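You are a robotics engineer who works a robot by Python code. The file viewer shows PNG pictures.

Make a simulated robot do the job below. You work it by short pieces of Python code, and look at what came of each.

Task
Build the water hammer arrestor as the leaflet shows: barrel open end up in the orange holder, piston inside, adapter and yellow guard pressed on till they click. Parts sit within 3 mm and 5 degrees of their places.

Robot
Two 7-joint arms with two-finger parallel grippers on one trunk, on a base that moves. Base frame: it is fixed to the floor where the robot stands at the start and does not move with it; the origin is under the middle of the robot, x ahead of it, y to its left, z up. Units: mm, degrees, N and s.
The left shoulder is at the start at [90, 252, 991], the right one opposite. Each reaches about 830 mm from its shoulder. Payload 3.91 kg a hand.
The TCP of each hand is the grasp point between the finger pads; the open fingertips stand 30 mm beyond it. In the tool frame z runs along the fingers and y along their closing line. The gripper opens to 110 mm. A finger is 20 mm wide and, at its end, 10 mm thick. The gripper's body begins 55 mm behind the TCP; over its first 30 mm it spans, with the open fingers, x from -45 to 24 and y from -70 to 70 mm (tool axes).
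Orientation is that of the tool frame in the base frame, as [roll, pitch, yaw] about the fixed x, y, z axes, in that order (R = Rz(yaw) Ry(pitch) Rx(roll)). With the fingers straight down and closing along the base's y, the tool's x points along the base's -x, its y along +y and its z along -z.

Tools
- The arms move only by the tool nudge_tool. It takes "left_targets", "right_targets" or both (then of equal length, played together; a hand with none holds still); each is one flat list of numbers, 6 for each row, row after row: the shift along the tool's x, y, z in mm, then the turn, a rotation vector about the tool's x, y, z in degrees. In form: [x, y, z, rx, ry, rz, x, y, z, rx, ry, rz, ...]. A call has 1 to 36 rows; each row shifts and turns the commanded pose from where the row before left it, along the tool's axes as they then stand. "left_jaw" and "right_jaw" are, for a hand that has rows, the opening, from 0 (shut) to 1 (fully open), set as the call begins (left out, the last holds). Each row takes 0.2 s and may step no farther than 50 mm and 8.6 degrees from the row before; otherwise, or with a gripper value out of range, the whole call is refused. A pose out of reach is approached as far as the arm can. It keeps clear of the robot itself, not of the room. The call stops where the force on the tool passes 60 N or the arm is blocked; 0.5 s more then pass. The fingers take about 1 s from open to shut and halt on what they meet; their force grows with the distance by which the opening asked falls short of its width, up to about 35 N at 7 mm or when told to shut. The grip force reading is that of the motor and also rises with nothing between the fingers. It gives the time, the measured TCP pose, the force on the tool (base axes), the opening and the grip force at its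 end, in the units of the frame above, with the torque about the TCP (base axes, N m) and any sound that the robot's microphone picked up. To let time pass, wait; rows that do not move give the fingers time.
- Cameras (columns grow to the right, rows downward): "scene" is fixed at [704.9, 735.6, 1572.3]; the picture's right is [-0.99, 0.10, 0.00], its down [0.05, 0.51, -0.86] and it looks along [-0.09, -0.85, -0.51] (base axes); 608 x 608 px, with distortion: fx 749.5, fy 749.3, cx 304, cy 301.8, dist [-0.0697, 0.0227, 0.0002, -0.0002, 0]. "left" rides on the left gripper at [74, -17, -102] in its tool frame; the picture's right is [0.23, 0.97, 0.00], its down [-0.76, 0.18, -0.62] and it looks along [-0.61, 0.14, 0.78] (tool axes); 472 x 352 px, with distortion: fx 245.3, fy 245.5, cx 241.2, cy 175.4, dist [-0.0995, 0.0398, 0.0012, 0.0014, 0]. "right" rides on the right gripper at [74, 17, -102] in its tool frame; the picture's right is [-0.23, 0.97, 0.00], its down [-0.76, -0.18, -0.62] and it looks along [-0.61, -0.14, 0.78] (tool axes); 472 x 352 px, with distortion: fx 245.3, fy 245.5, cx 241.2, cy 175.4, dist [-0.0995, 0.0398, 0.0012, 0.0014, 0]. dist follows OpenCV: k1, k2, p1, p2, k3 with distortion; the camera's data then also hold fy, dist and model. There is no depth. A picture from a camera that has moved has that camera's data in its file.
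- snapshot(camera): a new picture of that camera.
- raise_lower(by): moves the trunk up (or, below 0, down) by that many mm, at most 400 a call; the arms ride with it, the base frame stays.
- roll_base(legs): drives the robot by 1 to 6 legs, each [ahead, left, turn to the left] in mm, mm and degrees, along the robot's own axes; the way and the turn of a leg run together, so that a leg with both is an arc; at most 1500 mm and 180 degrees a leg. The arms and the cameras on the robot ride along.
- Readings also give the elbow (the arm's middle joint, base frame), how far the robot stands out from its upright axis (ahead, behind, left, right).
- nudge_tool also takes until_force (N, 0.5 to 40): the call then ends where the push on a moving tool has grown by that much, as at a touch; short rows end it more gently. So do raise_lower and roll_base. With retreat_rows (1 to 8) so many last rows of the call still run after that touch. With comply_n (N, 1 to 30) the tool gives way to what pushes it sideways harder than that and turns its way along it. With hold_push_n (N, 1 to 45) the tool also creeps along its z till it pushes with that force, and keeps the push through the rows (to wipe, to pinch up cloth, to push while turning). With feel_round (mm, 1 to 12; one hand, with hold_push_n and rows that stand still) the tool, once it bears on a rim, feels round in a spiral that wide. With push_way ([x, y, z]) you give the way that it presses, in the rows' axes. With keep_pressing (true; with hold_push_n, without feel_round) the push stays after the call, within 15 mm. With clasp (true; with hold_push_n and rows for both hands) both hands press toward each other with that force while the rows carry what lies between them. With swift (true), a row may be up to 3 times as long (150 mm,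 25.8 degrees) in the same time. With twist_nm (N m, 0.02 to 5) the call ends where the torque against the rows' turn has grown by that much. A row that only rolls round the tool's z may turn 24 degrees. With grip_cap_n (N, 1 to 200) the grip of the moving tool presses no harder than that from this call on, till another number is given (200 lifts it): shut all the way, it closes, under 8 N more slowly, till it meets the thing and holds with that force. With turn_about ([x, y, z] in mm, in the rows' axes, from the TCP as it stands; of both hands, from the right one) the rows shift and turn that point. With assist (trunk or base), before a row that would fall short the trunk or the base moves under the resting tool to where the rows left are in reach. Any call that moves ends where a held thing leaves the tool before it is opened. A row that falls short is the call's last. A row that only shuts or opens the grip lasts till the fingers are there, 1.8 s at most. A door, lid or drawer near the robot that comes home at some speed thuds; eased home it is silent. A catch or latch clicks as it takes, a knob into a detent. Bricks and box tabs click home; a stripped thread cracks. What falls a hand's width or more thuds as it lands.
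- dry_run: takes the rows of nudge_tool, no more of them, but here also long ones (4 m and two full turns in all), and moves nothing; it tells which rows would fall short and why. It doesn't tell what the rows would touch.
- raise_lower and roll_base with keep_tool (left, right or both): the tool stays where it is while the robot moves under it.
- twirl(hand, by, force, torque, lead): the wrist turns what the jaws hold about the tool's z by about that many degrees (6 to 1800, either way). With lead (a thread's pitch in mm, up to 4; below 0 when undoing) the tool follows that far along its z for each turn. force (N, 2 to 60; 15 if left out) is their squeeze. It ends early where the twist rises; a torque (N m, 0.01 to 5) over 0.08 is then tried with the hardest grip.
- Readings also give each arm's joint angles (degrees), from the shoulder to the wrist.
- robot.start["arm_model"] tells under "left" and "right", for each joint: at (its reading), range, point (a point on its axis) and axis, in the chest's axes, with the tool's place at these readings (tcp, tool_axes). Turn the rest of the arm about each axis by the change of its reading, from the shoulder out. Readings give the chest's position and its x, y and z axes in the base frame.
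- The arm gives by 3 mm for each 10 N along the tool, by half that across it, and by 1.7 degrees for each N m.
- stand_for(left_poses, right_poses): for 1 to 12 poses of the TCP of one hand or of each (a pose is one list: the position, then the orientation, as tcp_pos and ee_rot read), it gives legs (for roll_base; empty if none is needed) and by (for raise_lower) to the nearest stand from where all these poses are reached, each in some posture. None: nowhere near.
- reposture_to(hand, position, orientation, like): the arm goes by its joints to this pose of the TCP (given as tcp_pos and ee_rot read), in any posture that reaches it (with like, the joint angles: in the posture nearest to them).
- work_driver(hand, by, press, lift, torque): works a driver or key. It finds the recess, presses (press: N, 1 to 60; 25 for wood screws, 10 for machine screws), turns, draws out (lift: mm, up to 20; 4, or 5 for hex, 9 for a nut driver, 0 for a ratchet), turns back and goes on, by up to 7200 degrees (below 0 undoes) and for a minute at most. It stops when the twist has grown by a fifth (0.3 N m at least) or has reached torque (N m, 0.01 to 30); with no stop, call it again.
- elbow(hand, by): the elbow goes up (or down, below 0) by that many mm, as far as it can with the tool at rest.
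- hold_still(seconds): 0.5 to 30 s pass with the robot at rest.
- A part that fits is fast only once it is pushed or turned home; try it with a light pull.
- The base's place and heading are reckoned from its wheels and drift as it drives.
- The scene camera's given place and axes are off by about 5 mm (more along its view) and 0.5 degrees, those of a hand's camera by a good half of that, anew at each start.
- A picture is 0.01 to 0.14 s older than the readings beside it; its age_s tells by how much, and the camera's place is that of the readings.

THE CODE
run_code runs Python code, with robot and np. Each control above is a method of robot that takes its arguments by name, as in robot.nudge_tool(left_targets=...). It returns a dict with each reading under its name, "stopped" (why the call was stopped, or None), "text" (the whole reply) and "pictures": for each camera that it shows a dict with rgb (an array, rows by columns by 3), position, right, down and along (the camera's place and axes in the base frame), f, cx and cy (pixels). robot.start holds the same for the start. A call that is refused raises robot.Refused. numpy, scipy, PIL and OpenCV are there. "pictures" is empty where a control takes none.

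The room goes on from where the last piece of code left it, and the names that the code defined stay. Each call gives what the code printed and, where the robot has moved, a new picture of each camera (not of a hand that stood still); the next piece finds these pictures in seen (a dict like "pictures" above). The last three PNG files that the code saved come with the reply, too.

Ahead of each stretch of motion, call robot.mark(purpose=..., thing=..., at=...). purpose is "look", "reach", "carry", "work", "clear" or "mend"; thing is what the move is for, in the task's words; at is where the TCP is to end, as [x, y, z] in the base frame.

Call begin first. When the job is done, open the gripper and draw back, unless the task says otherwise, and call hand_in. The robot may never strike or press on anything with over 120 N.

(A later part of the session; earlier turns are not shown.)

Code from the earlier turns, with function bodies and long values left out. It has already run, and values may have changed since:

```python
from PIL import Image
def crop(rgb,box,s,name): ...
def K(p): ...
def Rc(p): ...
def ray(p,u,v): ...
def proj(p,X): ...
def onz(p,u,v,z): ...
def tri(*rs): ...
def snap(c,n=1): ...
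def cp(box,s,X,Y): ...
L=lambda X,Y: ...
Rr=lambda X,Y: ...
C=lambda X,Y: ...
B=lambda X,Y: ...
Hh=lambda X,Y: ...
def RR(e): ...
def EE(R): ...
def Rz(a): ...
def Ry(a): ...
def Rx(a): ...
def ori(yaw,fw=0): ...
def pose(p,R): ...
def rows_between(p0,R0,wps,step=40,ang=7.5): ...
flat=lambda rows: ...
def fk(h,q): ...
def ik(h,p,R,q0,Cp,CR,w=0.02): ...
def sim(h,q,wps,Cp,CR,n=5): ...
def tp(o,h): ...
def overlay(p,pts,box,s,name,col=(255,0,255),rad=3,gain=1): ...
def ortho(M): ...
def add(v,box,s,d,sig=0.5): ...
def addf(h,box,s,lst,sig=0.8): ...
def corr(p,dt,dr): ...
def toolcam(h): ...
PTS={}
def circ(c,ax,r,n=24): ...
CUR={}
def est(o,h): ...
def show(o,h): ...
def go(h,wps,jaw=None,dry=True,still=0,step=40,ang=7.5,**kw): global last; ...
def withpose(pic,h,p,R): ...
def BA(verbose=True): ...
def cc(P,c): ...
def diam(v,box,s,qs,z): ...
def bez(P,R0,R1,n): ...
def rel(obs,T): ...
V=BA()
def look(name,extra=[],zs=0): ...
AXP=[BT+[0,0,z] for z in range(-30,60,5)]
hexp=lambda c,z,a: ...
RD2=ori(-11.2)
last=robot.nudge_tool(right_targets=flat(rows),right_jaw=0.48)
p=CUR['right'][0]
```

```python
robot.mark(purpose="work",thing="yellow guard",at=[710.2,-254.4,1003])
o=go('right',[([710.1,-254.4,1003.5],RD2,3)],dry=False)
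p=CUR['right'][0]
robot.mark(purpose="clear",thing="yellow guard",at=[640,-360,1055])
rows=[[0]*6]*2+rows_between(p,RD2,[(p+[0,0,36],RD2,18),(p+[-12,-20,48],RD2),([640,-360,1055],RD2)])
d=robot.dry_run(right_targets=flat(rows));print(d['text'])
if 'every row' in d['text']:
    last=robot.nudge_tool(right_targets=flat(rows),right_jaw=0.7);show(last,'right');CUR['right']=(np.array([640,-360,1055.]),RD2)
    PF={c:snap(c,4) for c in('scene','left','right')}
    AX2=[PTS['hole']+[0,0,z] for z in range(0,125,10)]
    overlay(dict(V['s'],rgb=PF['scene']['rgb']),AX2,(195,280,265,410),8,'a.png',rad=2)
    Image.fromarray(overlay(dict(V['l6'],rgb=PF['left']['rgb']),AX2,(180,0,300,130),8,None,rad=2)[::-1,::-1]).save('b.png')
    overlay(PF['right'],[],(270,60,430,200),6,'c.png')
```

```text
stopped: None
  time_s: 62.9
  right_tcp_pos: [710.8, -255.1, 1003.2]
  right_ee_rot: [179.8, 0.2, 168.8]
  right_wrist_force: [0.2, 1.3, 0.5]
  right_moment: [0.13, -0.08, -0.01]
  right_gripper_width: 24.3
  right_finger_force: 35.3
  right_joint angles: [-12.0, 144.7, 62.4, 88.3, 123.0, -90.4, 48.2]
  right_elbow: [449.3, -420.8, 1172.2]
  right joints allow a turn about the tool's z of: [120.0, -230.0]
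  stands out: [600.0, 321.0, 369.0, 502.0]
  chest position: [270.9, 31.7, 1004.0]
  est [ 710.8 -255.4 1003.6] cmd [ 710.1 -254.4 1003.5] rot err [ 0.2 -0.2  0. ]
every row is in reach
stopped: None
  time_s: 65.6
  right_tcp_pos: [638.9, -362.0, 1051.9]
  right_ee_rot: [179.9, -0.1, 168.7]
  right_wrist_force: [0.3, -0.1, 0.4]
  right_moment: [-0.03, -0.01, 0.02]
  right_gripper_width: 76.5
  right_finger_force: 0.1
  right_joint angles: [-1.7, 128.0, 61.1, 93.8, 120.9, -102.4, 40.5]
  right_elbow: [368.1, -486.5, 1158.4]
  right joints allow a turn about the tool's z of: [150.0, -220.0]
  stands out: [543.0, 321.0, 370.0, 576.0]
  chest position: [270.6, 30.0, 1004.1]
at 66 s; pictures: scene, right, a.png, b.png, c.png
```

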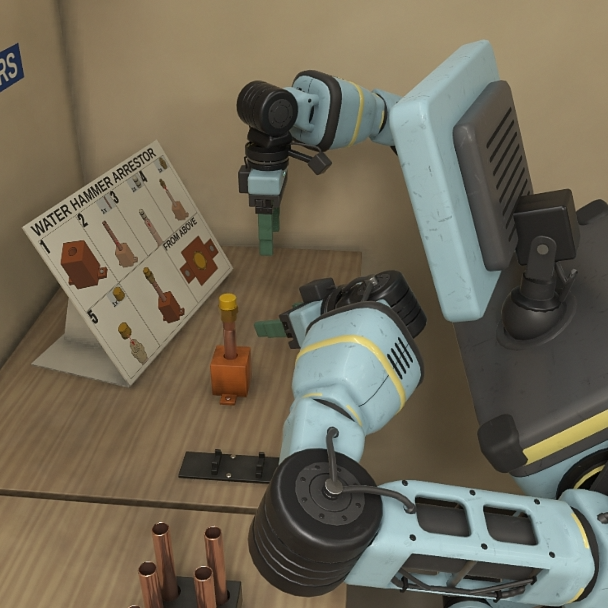

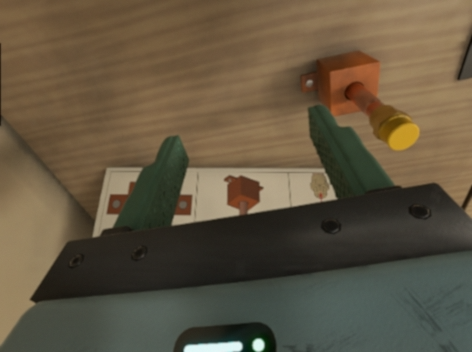

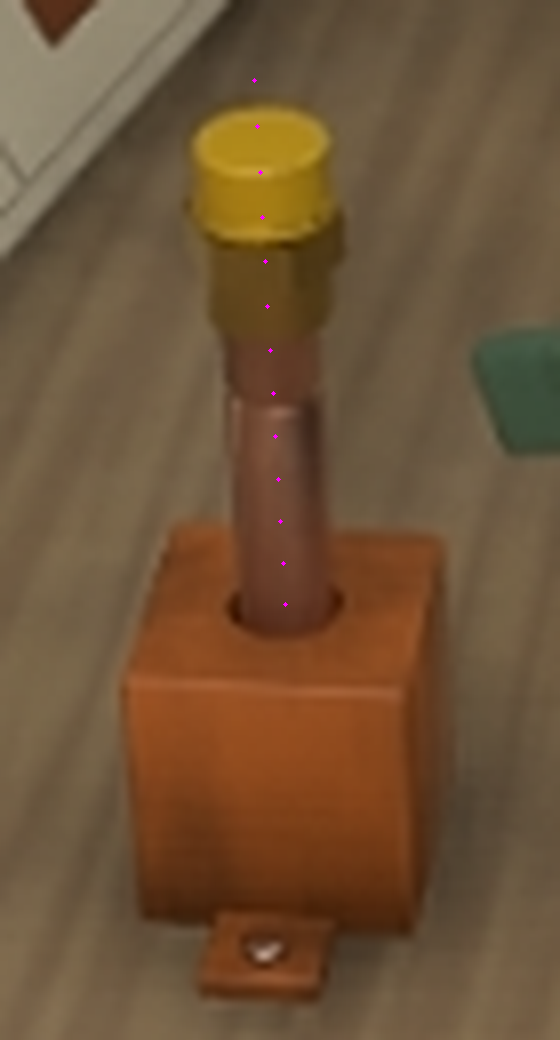

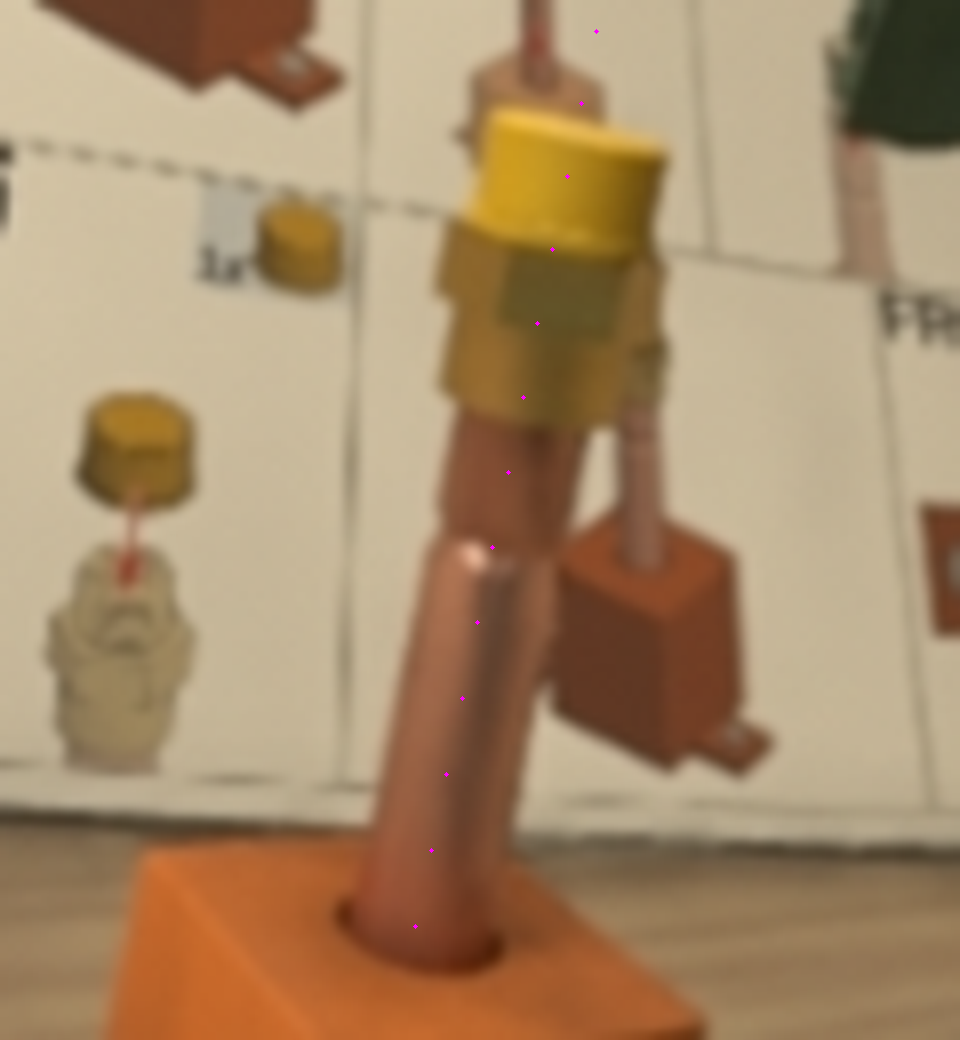

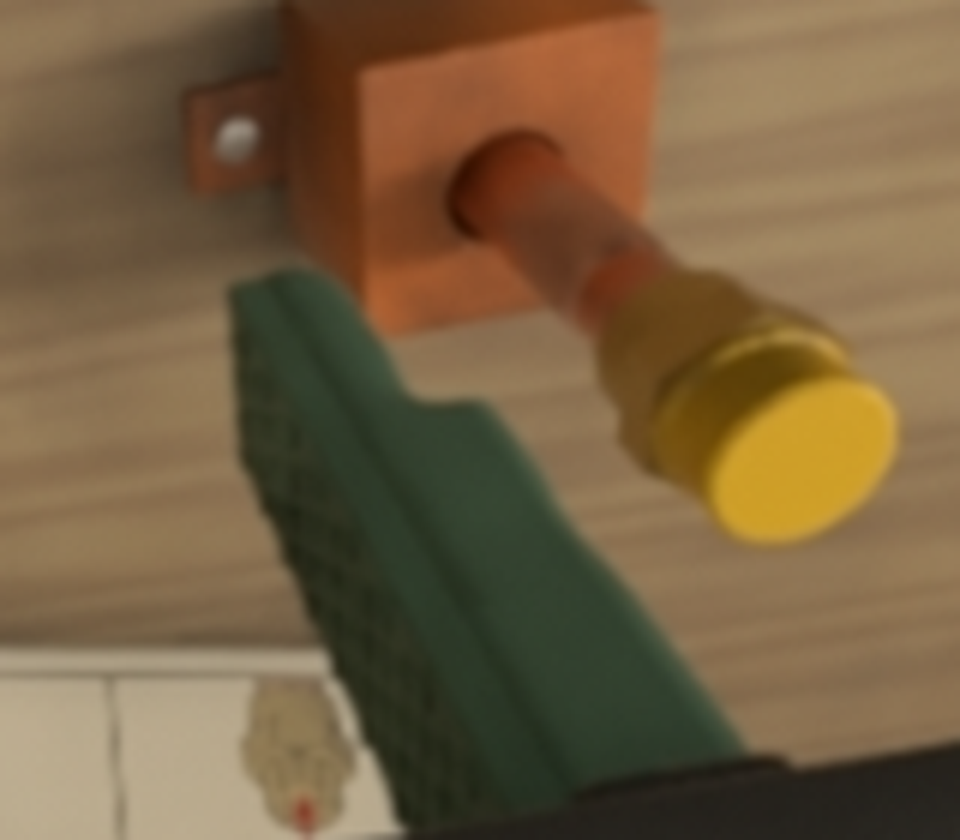

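Request:
hand_in()

```text
Handed in.
```

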